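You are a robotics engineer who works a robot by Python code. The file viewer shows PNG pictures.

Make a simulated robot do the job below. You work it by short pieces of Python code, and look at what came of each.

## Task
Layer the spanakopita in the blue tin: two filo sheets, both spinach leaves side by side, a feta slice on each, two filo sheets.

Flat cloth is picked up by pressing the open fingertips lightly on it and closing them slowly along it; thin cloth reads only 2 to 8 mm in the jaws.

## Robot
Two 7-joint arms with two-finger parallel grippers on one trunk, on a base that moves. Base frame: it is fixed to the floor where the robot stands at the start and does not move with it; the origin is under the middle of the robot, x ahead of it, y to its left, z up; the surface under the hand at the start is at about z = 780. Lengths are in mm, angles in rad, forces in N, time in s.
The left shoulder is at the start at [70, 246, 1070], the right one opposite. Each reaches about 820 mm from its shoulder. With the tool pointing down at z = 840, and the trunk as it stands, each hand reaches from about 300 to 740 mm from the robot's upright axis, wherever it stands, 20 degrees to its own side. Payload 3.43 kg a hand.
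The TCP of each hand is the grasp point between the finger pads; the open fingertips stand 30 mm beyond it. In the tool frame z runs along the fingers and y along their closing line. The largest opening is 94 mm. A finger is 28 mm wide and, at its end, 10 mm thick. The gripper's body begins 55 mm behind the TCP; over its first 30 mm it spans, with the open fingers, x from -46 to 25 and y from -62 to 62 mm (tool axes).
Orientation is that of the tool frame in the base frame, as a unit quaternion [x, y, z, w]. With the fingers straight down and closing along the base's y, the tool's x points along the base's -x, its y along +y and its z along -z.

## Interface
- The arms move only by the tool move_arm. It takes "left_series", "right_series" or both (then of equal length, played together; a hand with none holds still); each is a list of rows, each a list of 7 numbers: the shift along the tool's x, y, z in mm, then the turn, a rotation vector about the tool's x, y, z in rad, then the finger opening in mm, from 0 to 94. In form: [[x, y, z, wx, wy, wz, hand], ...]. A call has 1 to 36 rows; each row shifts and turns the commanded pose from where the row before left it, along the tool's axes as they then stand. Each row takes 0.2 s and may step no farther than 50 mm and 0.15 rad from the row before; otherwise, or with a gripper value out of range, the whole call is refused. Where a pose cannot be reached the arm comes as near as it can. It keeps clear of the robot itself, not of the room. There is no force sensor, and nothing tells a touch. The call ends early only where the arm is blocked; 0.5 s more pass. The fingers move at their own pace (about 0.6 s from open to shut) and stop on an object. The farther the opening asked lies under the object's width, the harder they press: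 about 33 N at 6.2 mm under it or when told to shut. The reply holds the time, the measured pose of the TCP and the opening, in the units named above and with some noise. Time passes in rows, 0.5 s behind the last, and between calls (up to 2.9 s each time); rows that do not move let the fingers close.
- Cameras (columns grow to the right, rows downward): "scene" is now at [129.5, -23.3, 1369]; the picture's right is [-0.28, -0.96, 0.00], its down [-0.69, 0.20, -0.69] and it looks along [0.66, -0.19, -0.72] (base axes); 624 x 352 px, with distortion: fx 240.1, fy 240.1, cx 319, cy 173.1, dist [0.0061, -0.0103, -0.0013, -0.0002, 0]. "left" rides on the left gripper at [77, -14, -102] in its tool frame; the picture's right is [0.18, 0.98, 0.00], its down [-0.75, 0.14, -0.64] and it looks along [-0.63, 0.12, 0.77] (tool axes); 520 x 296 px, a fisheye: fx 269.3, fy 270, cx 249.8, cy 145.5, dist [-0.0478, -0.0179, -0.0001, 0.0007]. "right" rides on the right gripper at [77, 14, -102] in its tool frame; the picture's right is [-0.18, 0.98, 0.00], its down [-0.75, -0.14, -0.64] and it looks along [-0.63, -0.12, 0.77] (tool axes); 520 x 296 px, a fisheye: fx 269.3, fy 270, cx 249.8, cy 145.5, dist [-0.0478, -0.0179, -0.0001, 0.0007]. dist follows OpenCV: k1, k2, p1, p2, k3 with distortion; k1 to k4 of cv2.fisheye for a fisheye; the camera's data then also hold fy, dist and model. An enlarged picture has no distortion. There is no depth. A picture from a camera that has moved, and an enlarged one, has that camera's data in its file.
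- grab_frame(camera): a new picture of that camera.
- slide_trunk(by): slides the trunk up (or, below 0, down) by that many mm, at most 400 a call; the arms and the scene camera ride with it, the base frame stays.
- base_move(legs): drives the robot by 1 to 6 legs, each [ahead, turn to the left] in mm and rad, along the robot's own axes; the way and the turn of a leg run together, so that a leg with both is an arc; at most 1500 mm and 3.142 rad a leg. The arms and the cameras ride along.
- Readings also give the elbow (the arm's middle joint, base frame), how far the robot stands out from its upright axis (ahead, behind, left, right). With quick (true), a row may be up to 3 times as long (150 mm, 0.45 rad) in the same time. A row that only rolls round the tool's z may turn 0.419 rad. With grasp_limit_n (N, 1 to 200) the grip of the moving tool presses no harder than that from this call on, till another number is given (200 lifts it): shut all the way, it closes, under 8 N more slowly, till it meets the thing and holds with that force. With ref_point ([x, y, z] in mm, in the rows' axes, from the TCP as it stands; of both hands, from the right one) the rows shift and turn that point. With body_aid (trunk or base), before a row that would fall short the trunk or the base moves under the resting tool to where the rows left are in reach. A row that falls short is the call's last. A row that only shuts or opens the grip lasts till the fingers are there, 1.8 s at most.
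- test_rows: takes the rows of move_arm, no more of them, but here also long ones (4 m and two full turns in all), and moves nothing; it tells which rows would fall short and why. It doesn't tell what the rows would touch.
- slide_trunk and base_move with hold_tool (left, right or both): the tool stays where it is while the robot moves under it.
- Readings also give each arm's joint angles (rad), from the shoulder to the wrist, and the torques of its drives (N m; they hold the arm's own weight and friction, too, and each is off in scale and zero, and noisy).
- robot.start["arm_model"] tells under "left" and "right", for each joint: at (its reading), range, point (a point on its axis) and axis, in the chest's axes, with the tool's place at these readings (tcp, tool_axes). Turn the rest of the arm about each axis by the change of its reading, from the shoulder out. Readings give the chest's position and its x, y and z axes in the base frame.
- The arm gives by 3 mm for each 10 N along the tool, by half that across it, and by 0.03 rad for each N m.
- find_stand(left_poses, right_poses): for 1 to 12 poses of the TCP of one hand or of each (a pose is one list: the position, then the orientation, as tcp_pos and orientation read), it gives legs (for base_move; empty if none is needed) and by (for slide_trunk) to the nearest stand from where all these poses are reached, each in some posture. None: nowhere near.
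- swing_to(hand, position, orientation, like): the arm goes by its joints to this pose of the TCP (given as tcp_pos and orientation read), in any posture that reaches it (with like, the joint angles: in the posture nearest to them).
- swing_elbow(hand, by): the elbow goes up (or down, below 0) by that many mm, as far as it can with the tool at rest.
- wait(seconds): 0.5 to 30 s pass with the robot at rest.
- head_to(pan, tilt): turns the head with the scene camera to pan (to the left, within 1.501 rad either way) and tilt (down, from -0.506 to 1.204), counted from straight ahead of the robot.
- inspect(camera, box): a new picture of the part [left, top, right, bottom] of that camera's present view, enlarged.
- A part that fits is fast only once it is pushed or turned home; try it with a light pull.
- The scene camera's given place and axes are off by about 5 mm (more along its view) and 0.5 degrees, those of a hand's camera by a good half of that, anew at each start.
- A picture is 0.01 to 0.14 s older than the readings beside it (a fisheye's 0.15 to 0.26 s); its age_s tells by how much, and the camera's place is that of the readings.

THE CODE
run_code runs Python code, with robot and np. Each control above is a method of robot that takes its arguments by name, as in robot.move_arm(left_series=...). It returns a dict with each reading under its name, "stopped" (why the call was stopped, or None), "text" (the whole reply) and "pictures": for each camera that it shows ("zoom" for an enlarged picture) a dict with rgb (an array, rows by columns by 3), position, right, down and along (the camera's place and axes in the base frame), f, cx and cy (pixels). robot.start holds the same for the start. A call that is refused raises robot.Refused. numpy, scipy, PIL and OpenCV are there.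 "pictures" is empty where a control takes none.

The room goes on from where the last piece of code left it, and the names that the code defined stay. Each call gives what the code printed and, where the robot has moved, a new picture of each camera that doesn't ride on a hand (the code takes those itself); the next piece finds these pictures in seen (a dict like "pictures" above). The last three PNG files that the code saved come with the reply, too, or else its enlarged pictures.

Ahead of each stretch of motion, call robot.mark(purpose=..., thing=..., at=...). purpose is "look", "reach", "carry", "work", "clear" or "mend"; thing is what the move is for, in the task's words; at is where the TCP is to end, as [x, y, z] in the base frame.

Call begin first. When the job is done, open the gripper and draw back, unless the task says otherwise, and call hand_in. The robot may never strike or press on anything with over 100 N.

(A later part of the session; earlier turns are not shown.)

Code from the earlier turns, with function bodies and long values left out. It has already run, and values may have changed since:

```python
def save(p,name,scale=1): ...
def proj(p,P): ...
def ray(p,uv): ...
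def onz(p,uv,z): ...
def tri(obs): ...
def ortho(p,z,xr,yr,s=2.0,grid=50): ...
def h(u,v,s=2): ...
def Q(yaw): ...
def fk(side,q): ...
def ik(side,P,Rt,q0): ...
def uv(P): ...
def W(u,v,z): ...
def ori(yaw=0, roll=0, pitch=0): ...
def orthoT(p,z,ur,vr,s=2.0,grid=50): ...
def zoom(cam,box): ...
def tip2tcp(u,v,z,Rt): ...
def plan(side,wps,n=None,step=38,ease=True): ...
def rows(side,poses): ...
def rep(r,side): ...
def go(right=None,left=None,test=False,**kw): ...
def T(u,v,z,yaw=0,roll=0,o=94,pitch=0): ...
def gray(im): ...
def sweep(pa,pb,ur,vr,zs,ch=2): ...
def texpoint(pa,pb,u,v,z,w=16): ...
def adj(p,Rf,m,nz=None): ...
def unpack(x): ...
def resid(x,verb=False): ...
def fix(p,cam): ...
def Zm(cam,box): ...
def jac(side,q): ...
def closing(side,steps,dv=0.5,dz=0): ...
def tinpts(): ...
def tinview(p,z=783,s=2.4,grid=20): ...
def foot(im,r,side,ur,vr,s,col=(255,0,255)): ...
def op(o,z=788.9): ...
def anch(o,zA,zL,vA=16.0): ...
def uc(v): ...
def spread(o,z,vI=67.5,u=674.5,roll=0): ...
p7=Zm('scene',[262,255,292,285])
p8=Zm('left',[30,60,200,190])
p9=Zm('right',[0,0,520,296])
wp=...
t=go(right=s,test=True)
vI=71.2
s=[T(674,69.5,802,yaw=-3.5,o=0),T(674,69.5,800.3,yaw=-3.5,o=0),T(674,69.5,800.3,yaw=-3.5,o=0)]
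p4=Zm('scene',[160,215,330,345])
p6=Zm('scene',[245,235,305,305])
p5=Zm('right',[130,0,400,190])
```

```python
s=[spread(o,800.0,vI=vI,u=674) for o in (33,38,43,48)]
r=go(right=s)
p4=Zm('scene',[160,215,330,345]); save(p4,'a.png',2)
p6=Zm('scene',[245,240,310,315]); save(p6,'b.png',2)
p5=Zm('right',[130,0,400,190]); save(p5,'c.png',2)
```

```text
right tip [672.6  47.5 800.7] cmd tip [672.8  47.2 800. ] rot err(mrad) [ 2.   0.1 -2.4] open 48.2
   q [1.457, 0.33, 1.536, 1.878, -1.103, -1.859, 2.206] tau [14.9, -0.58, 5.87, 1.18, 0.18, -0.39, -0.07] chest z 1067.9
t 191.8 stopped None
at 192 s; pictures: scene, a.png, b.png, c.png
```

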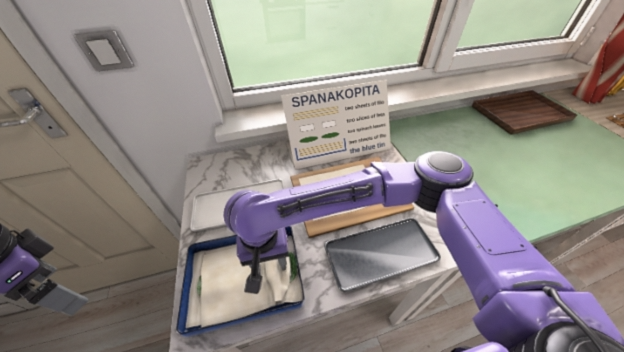

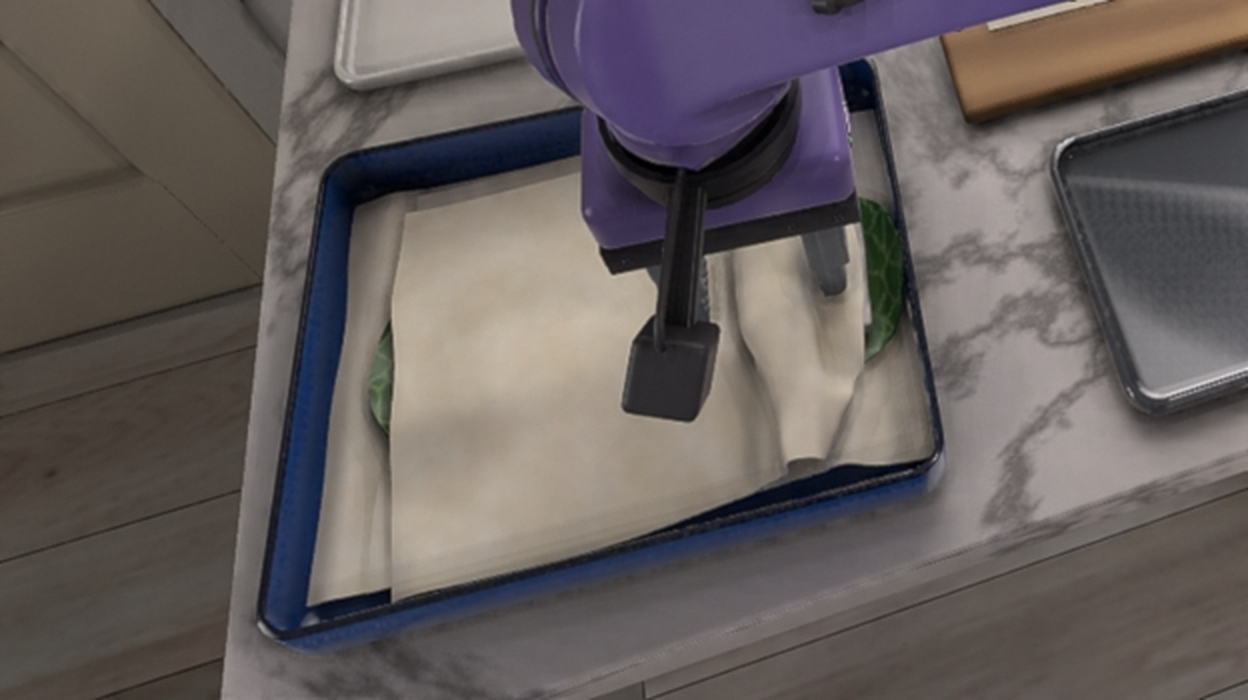

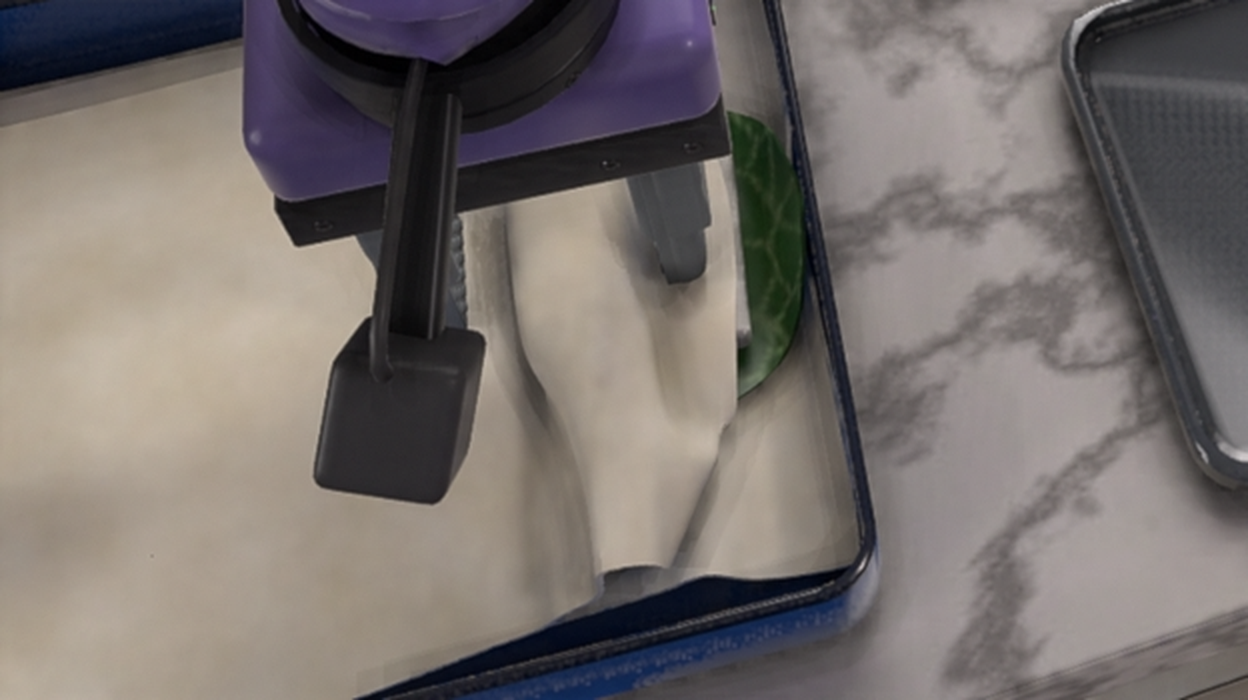

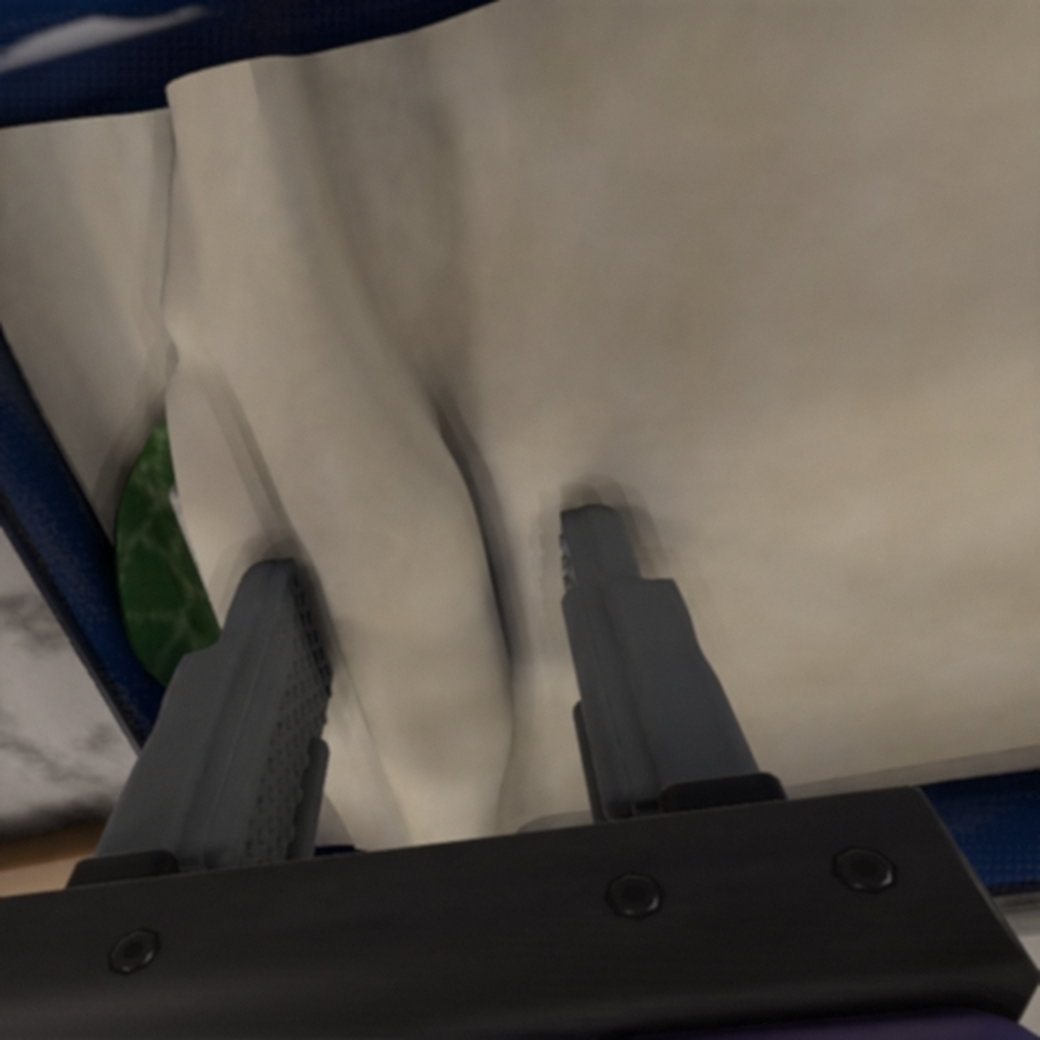

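```python
def spreadL(o,z,roll=0,vO=23.2):
    v=vO+o/2; return T(672.8+(v-47.2)*0.061,v,z+(o/2+5)*np.sin(np.radians(roll)),yaw=-3.5,roll=roll,o=o)
robot.mark(purpose='mend',thing='third filo sheet (ridge)',at=[float(x) for x in spreadL(54,799.3)[0]])
s=[spreadL(48,799.8,3),spreadL(42,799.8,4),spreadL(36,799.8,3.5),spreadL(34,799.6,1.5),spreadL(34,799.3,-0.6),spreadL(34,799.3,-0.6)]
s+=[spreadL(o,799.3,-0.6) for o in (39,44,49,54)]
r=go(right=s)
p4=Zm('scene',[160,215,330,345]); save(p4,'a.png',2)
p6=Zm('scene',[245,240,310,315]); save(p6,'b.png',2)
p5=Zm('right',[130,0,400,190]); save(p5,'c.png',2)
```

```text
right tip [673.1  50.3 800.6] cmd tip [673.   50.2 799. ] rot err(mrad) [ 2.3  0.8 -6.4] open 54.4
   q [1.466, 0.311, 1.531, 1.864, -1.091, -1.871, 2.217] tau [14.62, -2.83, 6.54, 0.71, 0.1, 0.27, 0.09] chest z 1067.0
t 194.1 stopped None
at 194 s; pictures: scene, a.png, b.png, c.png
```

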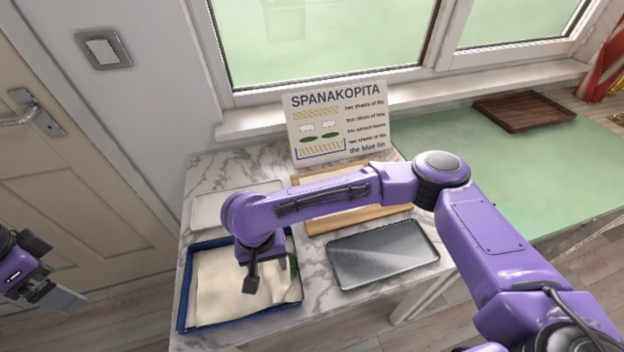

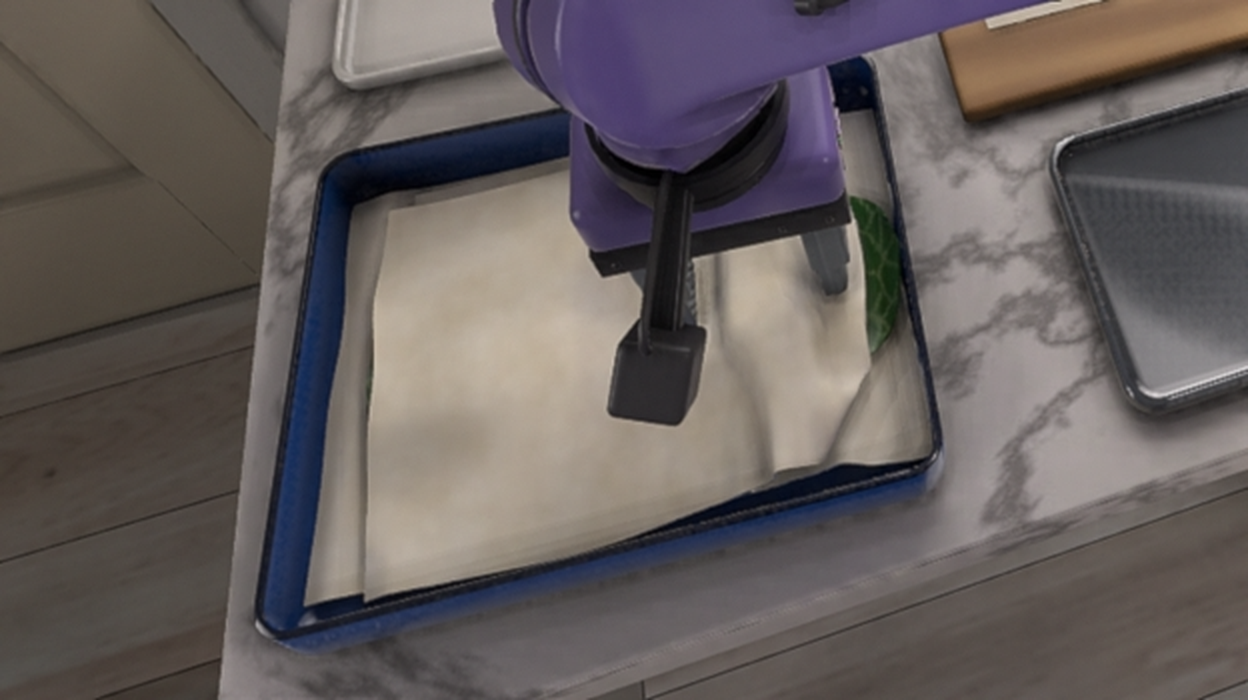

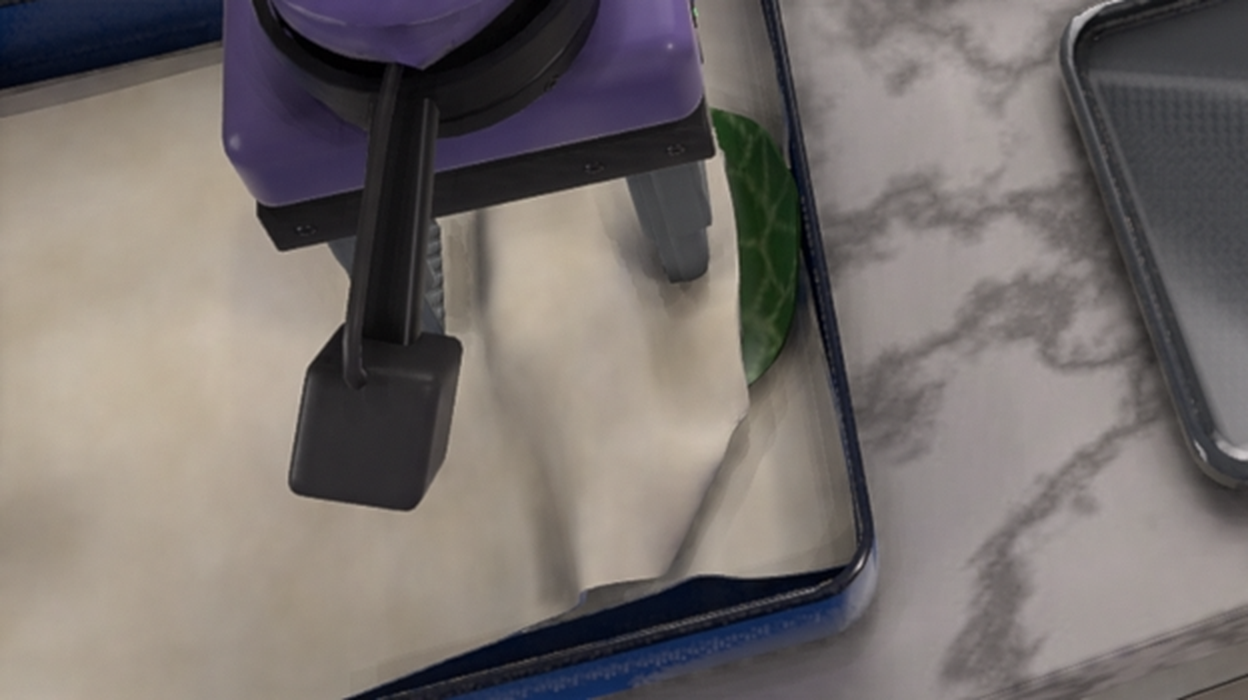

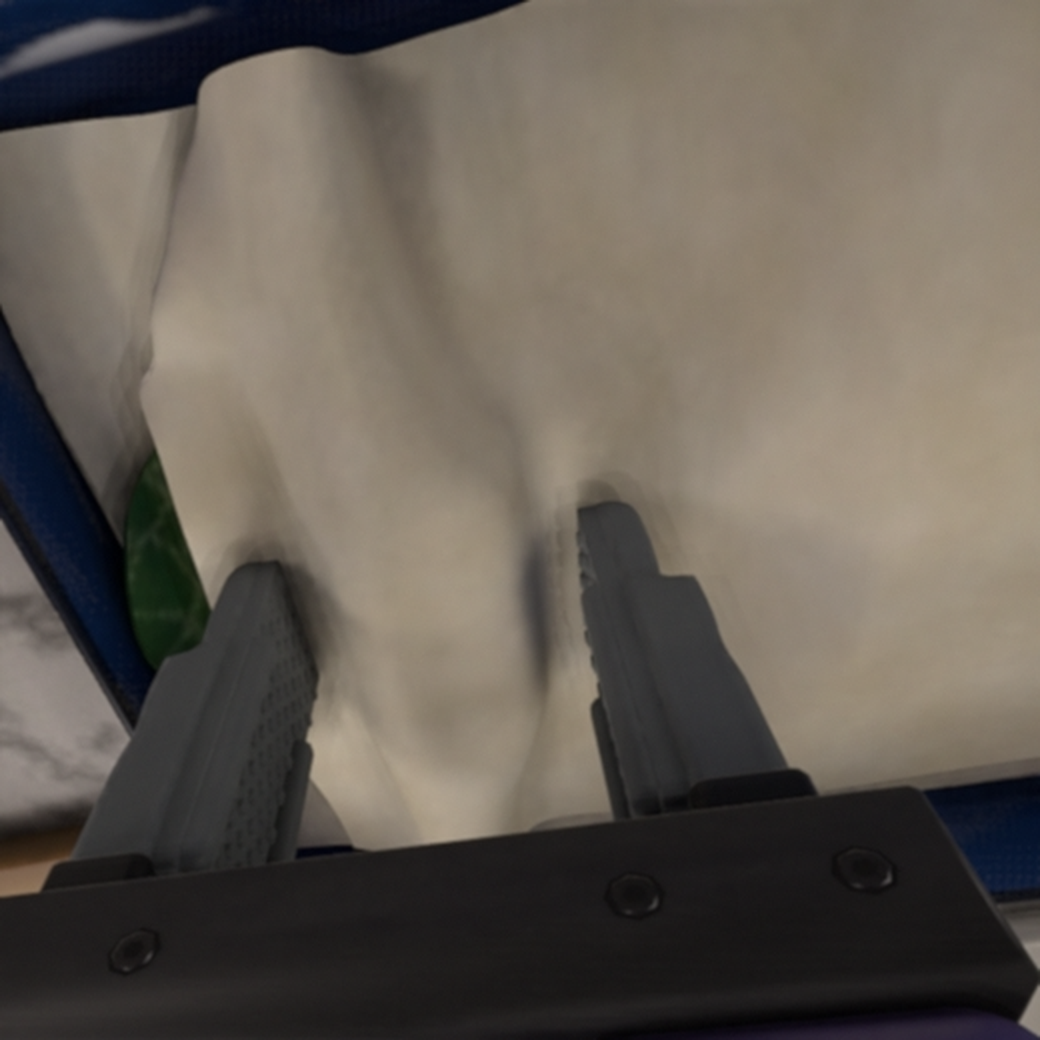

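```python
s=[spreadL(50,799.6,3),spreadL(43,799.6,3.5),spreadL(41,799.5,1.5),spreadL(41,799.2,-0.6),spreadL(41,799.2,-0.6)]
s+=[spreadL(o,799.2,-0.6) for o in (46,51,55)]
s+=[spreadL(55,799.2,-0.6),spreadL(55,806,0)]
r=go(right=s)
p4=Zm('scene',[160,215,330,345]); save(p4,'a.png',2)
p5=Zm('right',[130,0,400,190]); save(p5,'c.png',2)
```

```text
right tip [675.4  51.2 805.5] cmd tip [673.   50.7 806. ] rot err(mrad) [-3.8 -4.2 -0.4] open 54.8
   q [1.48, 0.316, 1.534, 1.871, -1.082, -1.864, 2.213] tau [16.0, -1.0, 7.95, 1.27, 0.12, -0.05, -0.02] chest z 1067.2
t 196.7 stopped None
at 197 s; pictures: scene, a.png, c.png
```

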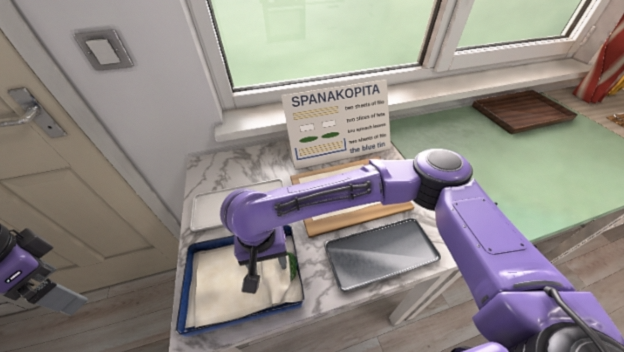

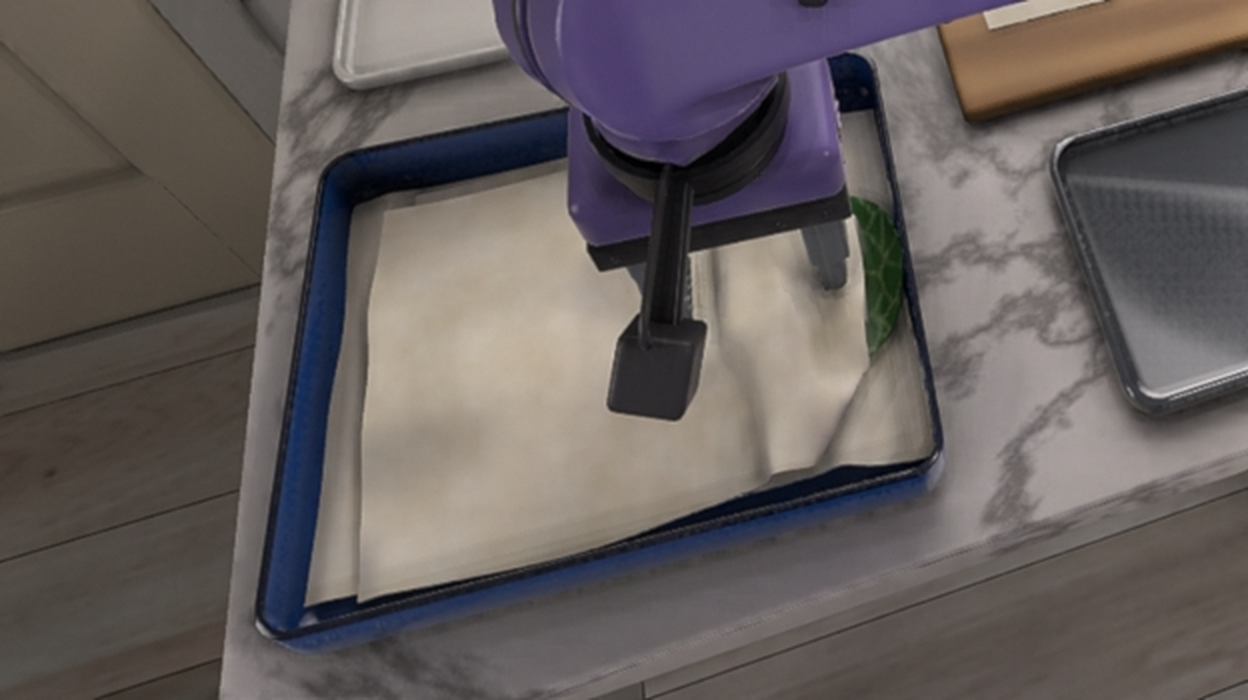

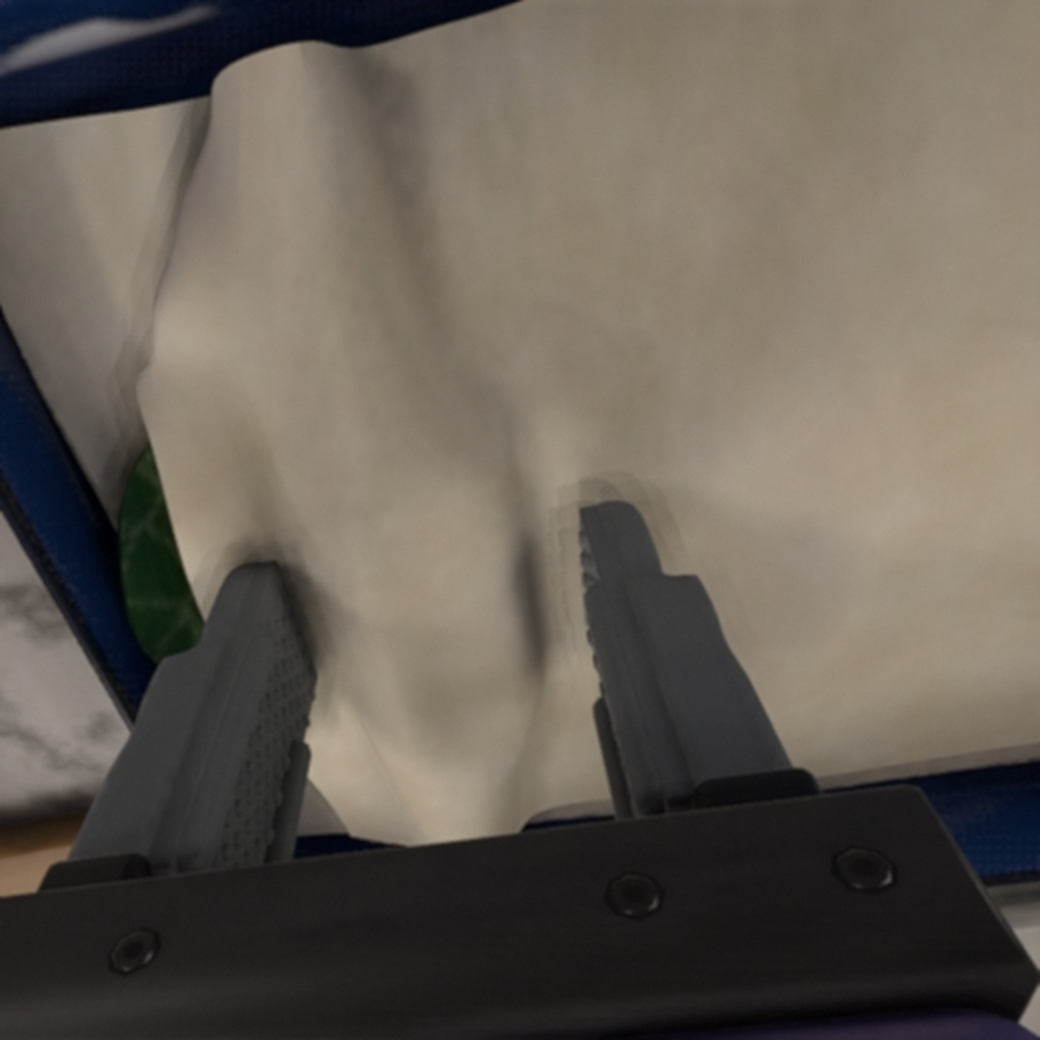

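```python
robot.mark(purpose='reach',thing='last filo sheet',at=[float(x) for x in T(855,-265,792,yaw=0)[0]])
s=plan('right',[T(675,45,840,yaw=-3.5,o=54),T(720,-40,880,yaw=-2,o=54),T(810,-200,880,yaw=-0.5,o=54),T(852,-260,850,yaw=0,o=54),T(855,-265,822,yaw=0,o=54)],n=13)
t=go(right=s,test=True)
if 'every row' in t['text']:
    r=go(right=s)
    p4=Zm('scene',[160,215,330,345]); save(p4,'a.png',2)
    pb=Zm('scene',[285,150,425,245]); save(pb,'b.png',2)
    p5=Zm('right',[100,0,420,200]); save(p5,'c.png',2)
```

```text
every row is in reach
right tip [ 857.2 -263.5  819.7] cmd tip [ 855. -265.  822.] rot err(mrad) [ 0.2 -2.   1. ] open 54.8
   q [1.34, 0.871, 1.806, 1.477, -1.077, -1.972, 1.23] tau [17.56, 0.53, 7.8, 1.64, 0.07, -0.03, -0.06] chest z 1070.7
t 199.7 stopped None
at 200 s; pictures: scene, a.png, b.png, c.png
```

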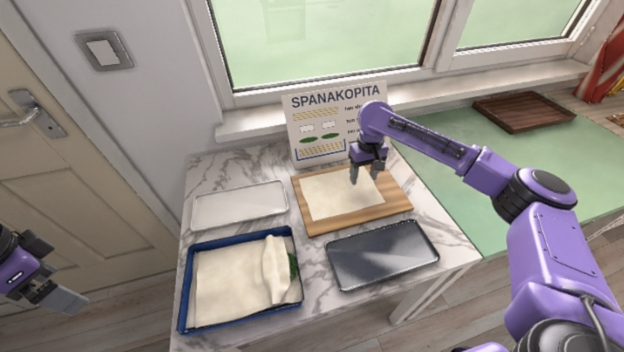

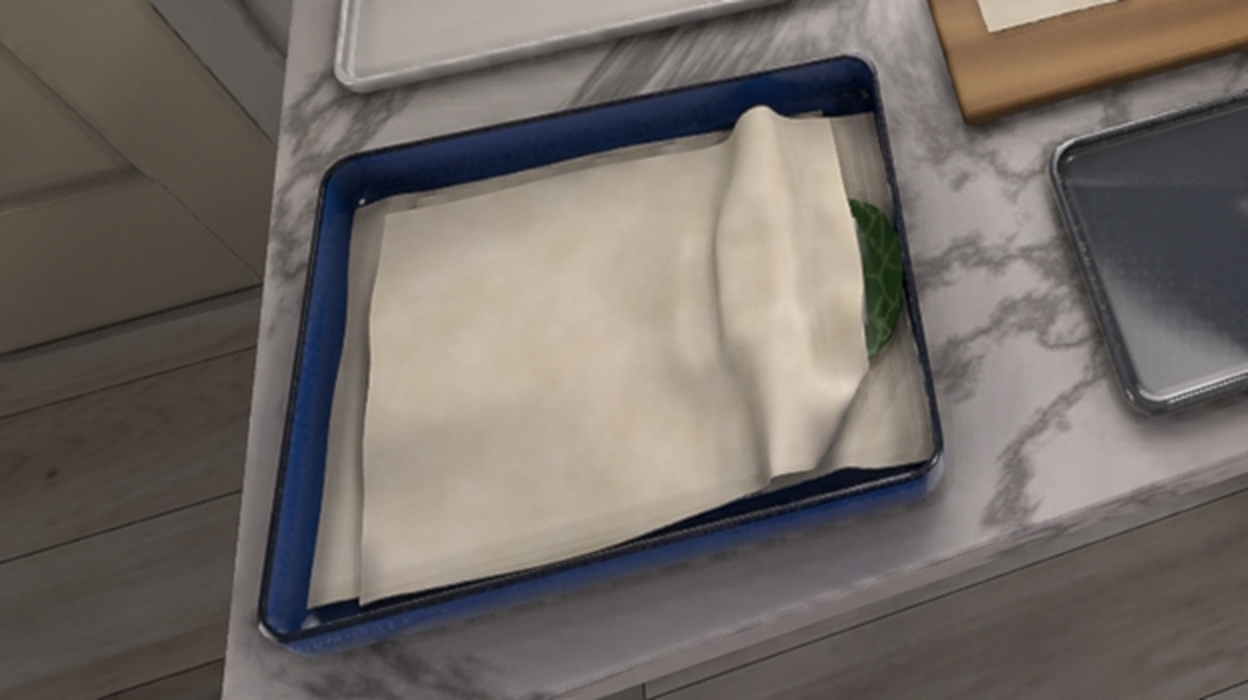

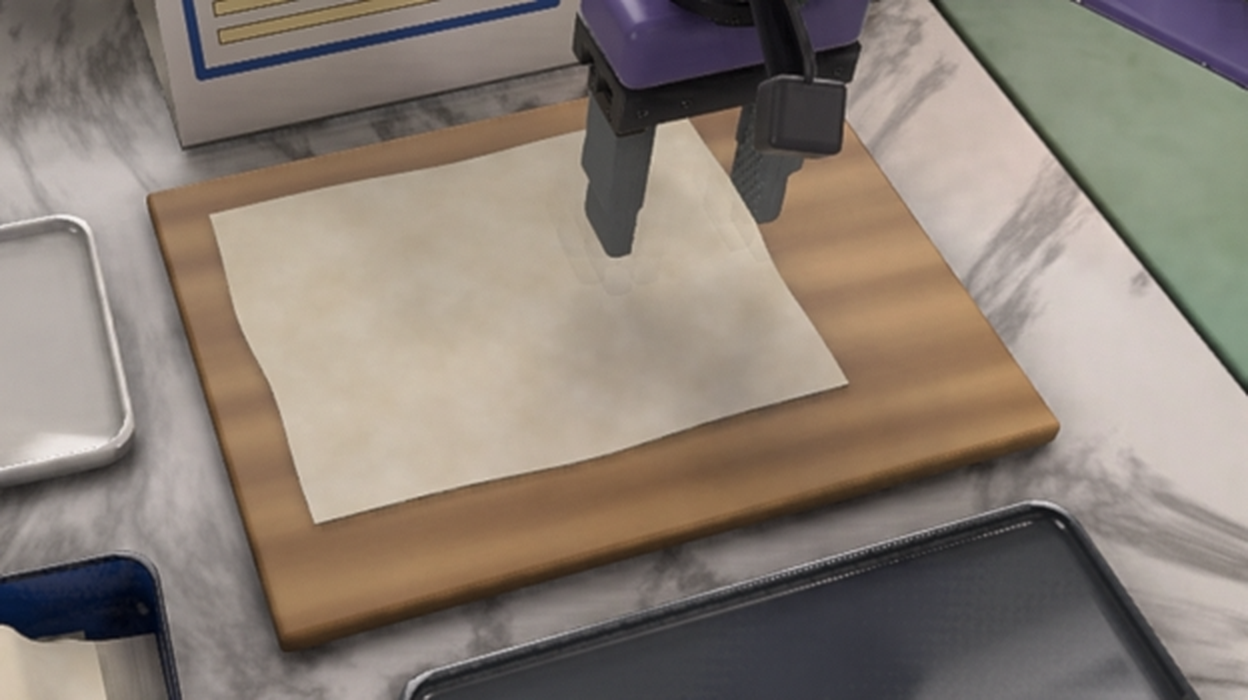

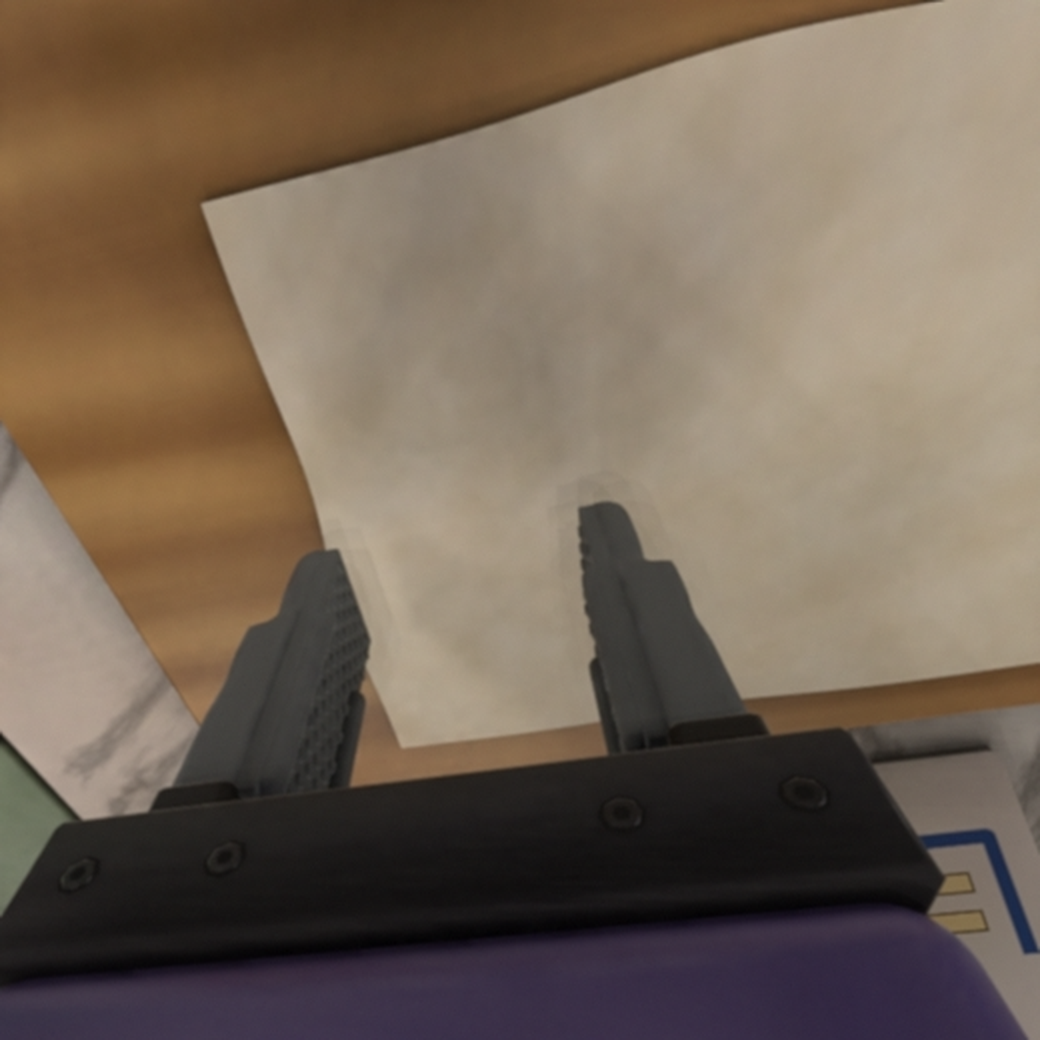

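```python
print('scene corners',[np.round(uv(onz(pb,h(x,y),793))[0],1) for x,y in ((210,214),(315,523),(848,383),(690,121),(770,255))])
print('hand',[np.round(uv(onz(p5,h(x,y),793))[0],1) for x,y in ((202,205),(402,746),(298,455),(325,545),(368,670))])
print('third sheet',[np.round(uv(onz(p4,h(x,y),z))[0],1) for x,y,z in ((360,604,787),(385,213,787),(369,350,798),(830,118,788),(862,290,801),(815,470,790))])
print('ridge far',np.round(uv(onz(p4,h(758,106),805))[0],1))
```

```text
scene corners [array([938.2, -77.5, 793. ]), array([773. , -79.8, 793. ]), array([ 775.2, -302.6,  793. ]), array([ 931.7, -302.7,  793. ]), array([ 846.4, -302.3,  793. ])]
hand [array([ 778.1, -304. ,  793. ]), array([ 938.3, -303.3,  793. ]), array([ 830.1, -302.9,  793. ]), array([ 855.7, -304.4,  793. ]), array([ 901.6, -305.4,  793. ])]
third sheet [array([597.7, 221.2, 787. ]), array([762. , 219.5, 787. ]), array([692.3, 219.1, 798. ]), array([750.6,   8.8, 788. ]), array([656.3,  10.5, 801. ]), array([593.8,  43.8, 790. ])]
ridge far [757.2  41.1 805. ]
at 200 s; pictures: none, as the robot has not moved
```

```python
robot.mark(purpose='reach',thing='last filo sheet',at=[float(x) for x in T(855,-263,791.8,yaw=0)[0]])
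s=[T(855,-264,810,o=54),T(855,-263.2,800,o=54),T(855,-263,795,o=54),T(855,-263,791.8,o=54)]
r=go(right=s)
p5=Zm('right',[130,0,400,190]); save(p5,'c.png',2)
print(np.round(uv(np.array(r['right_tcp_pos'])),1) if 'right_tcp_pos' in r else list(r.keys()))
```

```text
right tip [ 854.8 -261.9  793.7] cmd tip [ 855.  -263.   791.8] rot err(mrad) [ 0.5 -6.   1. ] open 52.4
   q [1.304, 0.869, 1.785, 1.473, -1.14, -1.89, 1.189] tau [14.82, 0.96, 6.05, 0.91, 0.11, -0.35, -0.01] chest z 1072.0
t 201.0 stopped None
[ 854.6 -261.9  823.7]
at 201 s; pictures: scene, c.png
```

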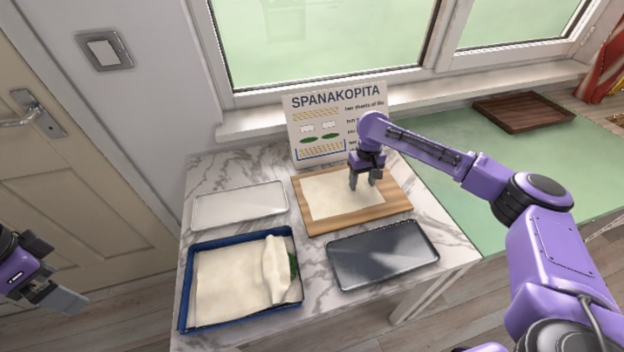

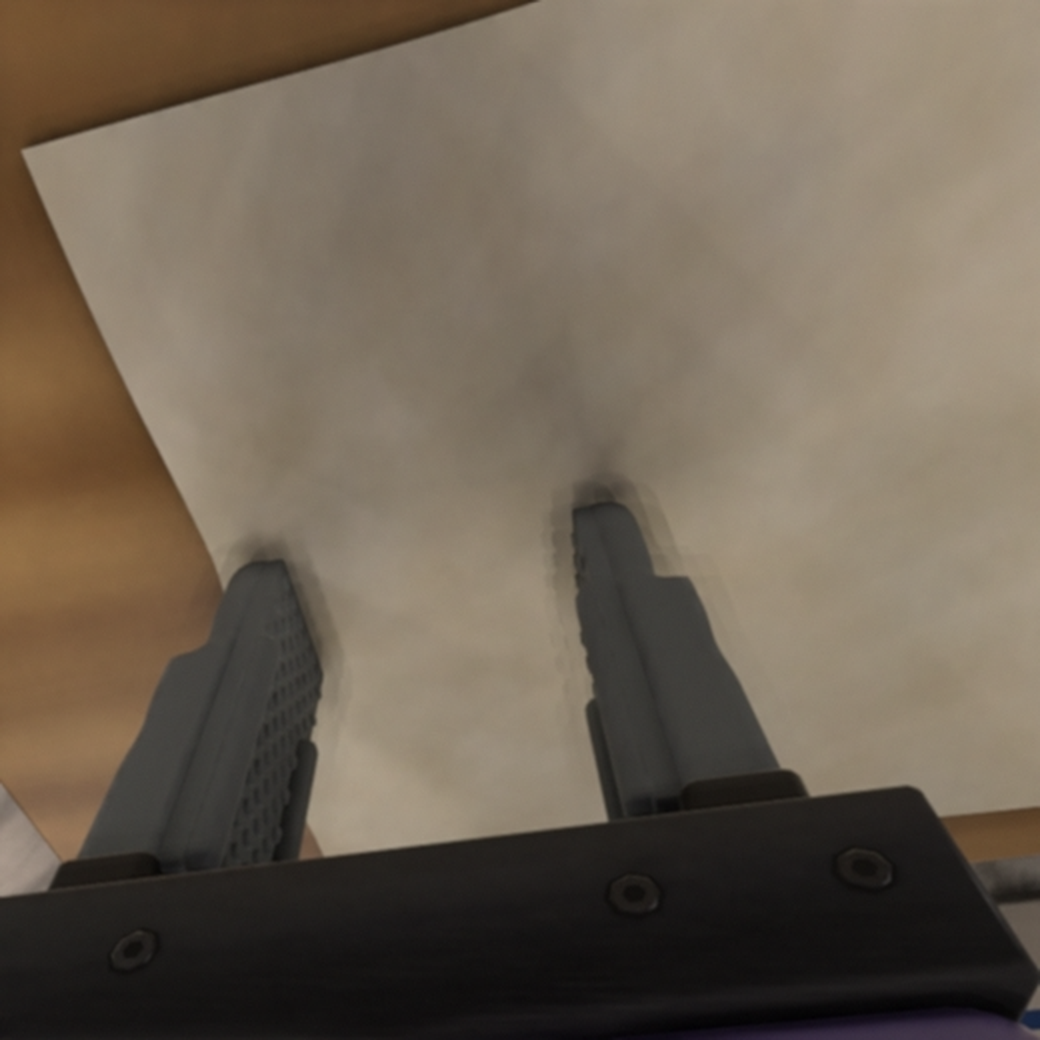

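```python
robot.mark(purpose='reach',thing='last filo sheet',at=[float(x) for x in T(855,-288,791.8,yaw=0)[0]])
s=[T(855,-290+o/2,791.8,o=o) for o in (48,42,36,30,24,18,12,6)]+[T(855,-288,791.8,o=0)]*3
r=go(right=s)
pb=Zm('scene',[285,150,425,245]); save(pb,'b.png',2)
p5=Zm('right',[130,0,400,190]); save(p5,'c.png',2)
```

```text
right tip [ 854.9 -286.5  794.1] cmd tip [ 855.  -288.   791.8] rot err(mrad) [4.  0.4 3. ] open 3.4
   q [1.285, 0.906, 1.813, 1.449, -1.133, -1.897, 1.127] tau [14.55, 2.49, 6.15, 0.76, -0.39, -0.67, 0.01] chest z 1072.2
t 203.3 stopped None
at 203 s; pictures: scene, b.png, c.png
```

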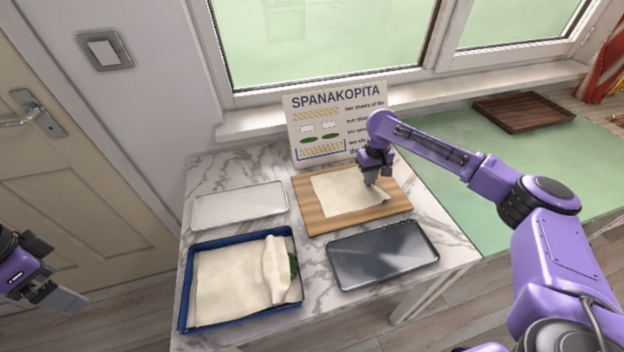

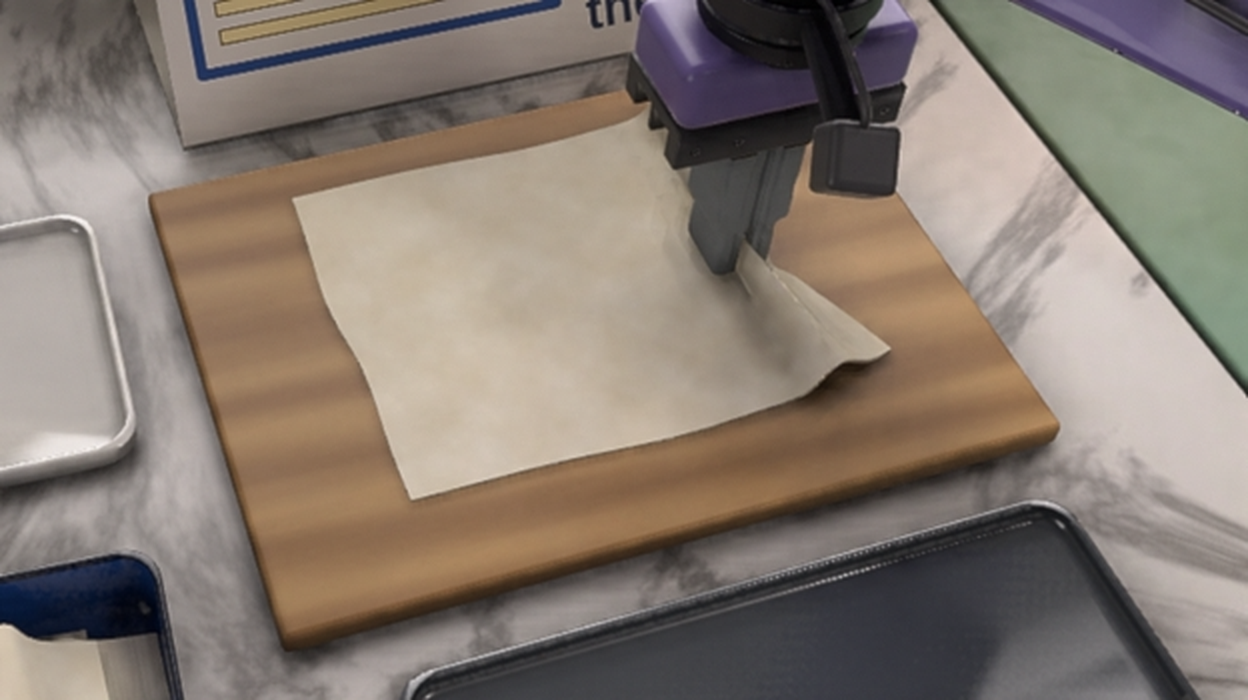

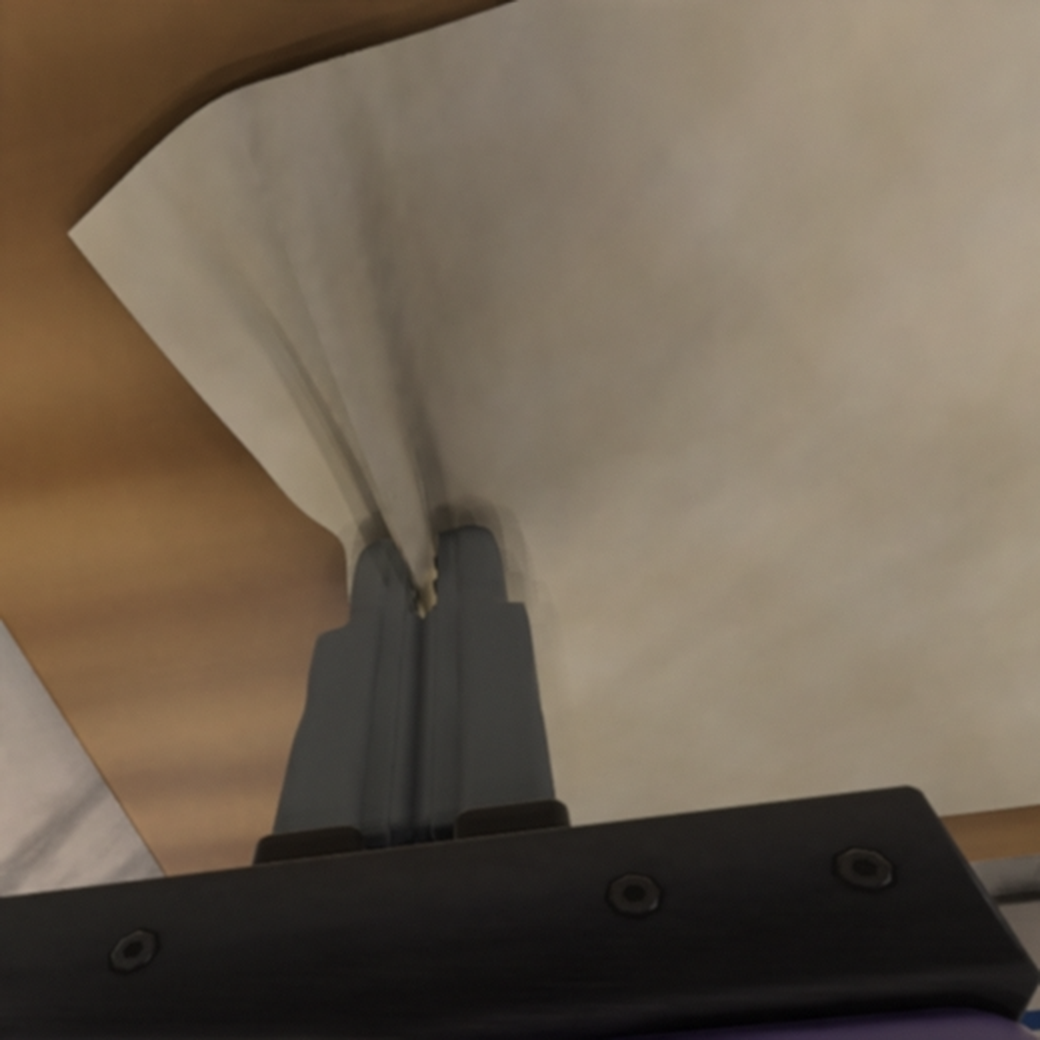

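```python
print([np.round(uv(onz(pb,h(x,y),793))[0],1) for x,y in ((293,199),(412,499))])
robot.mark(purpose='carry',thing='last filo sheet',at=[float(x) for x in T(676,22,806,yaw=-2.8)[0]])
wp=[(855,-286,806,0,1),(854,-278,842,0,5),(852,-243,908,-0.5,12),(843,-188,965,-1,17),(817,-120,1008,-1.5,19),(744,12,1021,-2.3,20),(690,160,1014,-2.8,22),(686,235,998,-2.8,26),(687,252,989,-2.8,31)]
s=plan('right',[T(u,v,z,yaw=y,roll=rl,o=0) for u,v,z,y,rl in wp],n=26)
print([tuple(np.round(uv(x[0])).astype(int)) for x in s][::3])
t=go(right=s,test=True)
if 'every row' in t['text']:
    r=go(right=s)
    p4=Zm('scene',[120,150,340,345]); save(p4,'a.png',2)
    p2=Zm('left',[0,0,300,220]); save(p2,'b.png',2)
    p5=Zm('right',[100,0,420,200]); save(p5,'c.png',2)
    print(r['right_elbow'] if 'right_elbow' in r else [k for k in r])
```

```text
[array([ 936.7, -114.1,  793. ]), array([ 772.7, -117.5,  793. ])]
[(np.int64(855), np.int64(-287), np.int64(829)), (np.int64(854), np.int64(-276), np.int64(887)), (np.int64(848), np.int64(-226), np.int64(966)), (np.int64(828), np.int64(-155), np.int64(1026)), (np.int64(787), np.int64(-76), np.int64(1045)), (np.int64(741), np.int64(8), np.int64(1049)), (np.int64(704), np.int64(95), np.int64(1046)), (np.int64(686), np.int64(188), np.int64(1035)), (np.int64(686), np.int64(233), np.int64(1018))]
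every row is in reach
right tip [688.7 252.7 988.6] cmd tip [687. 252. 989.] rot err(mrad) [-3.4  1.8 -0.2] open 3.4
   q [1.669, -0.019, 1.78, 1.501, -1.065, -1.477, 2.012] tau [16.06, 0.1, 8.62, -0.17, 0.03, 0.48, -0.05] chest z 1068.6
t 208.9 stopped None
[600.1, -299.2, 1103.0]
at 213 s; pictures: scene, a.png, b.png, c.png
```

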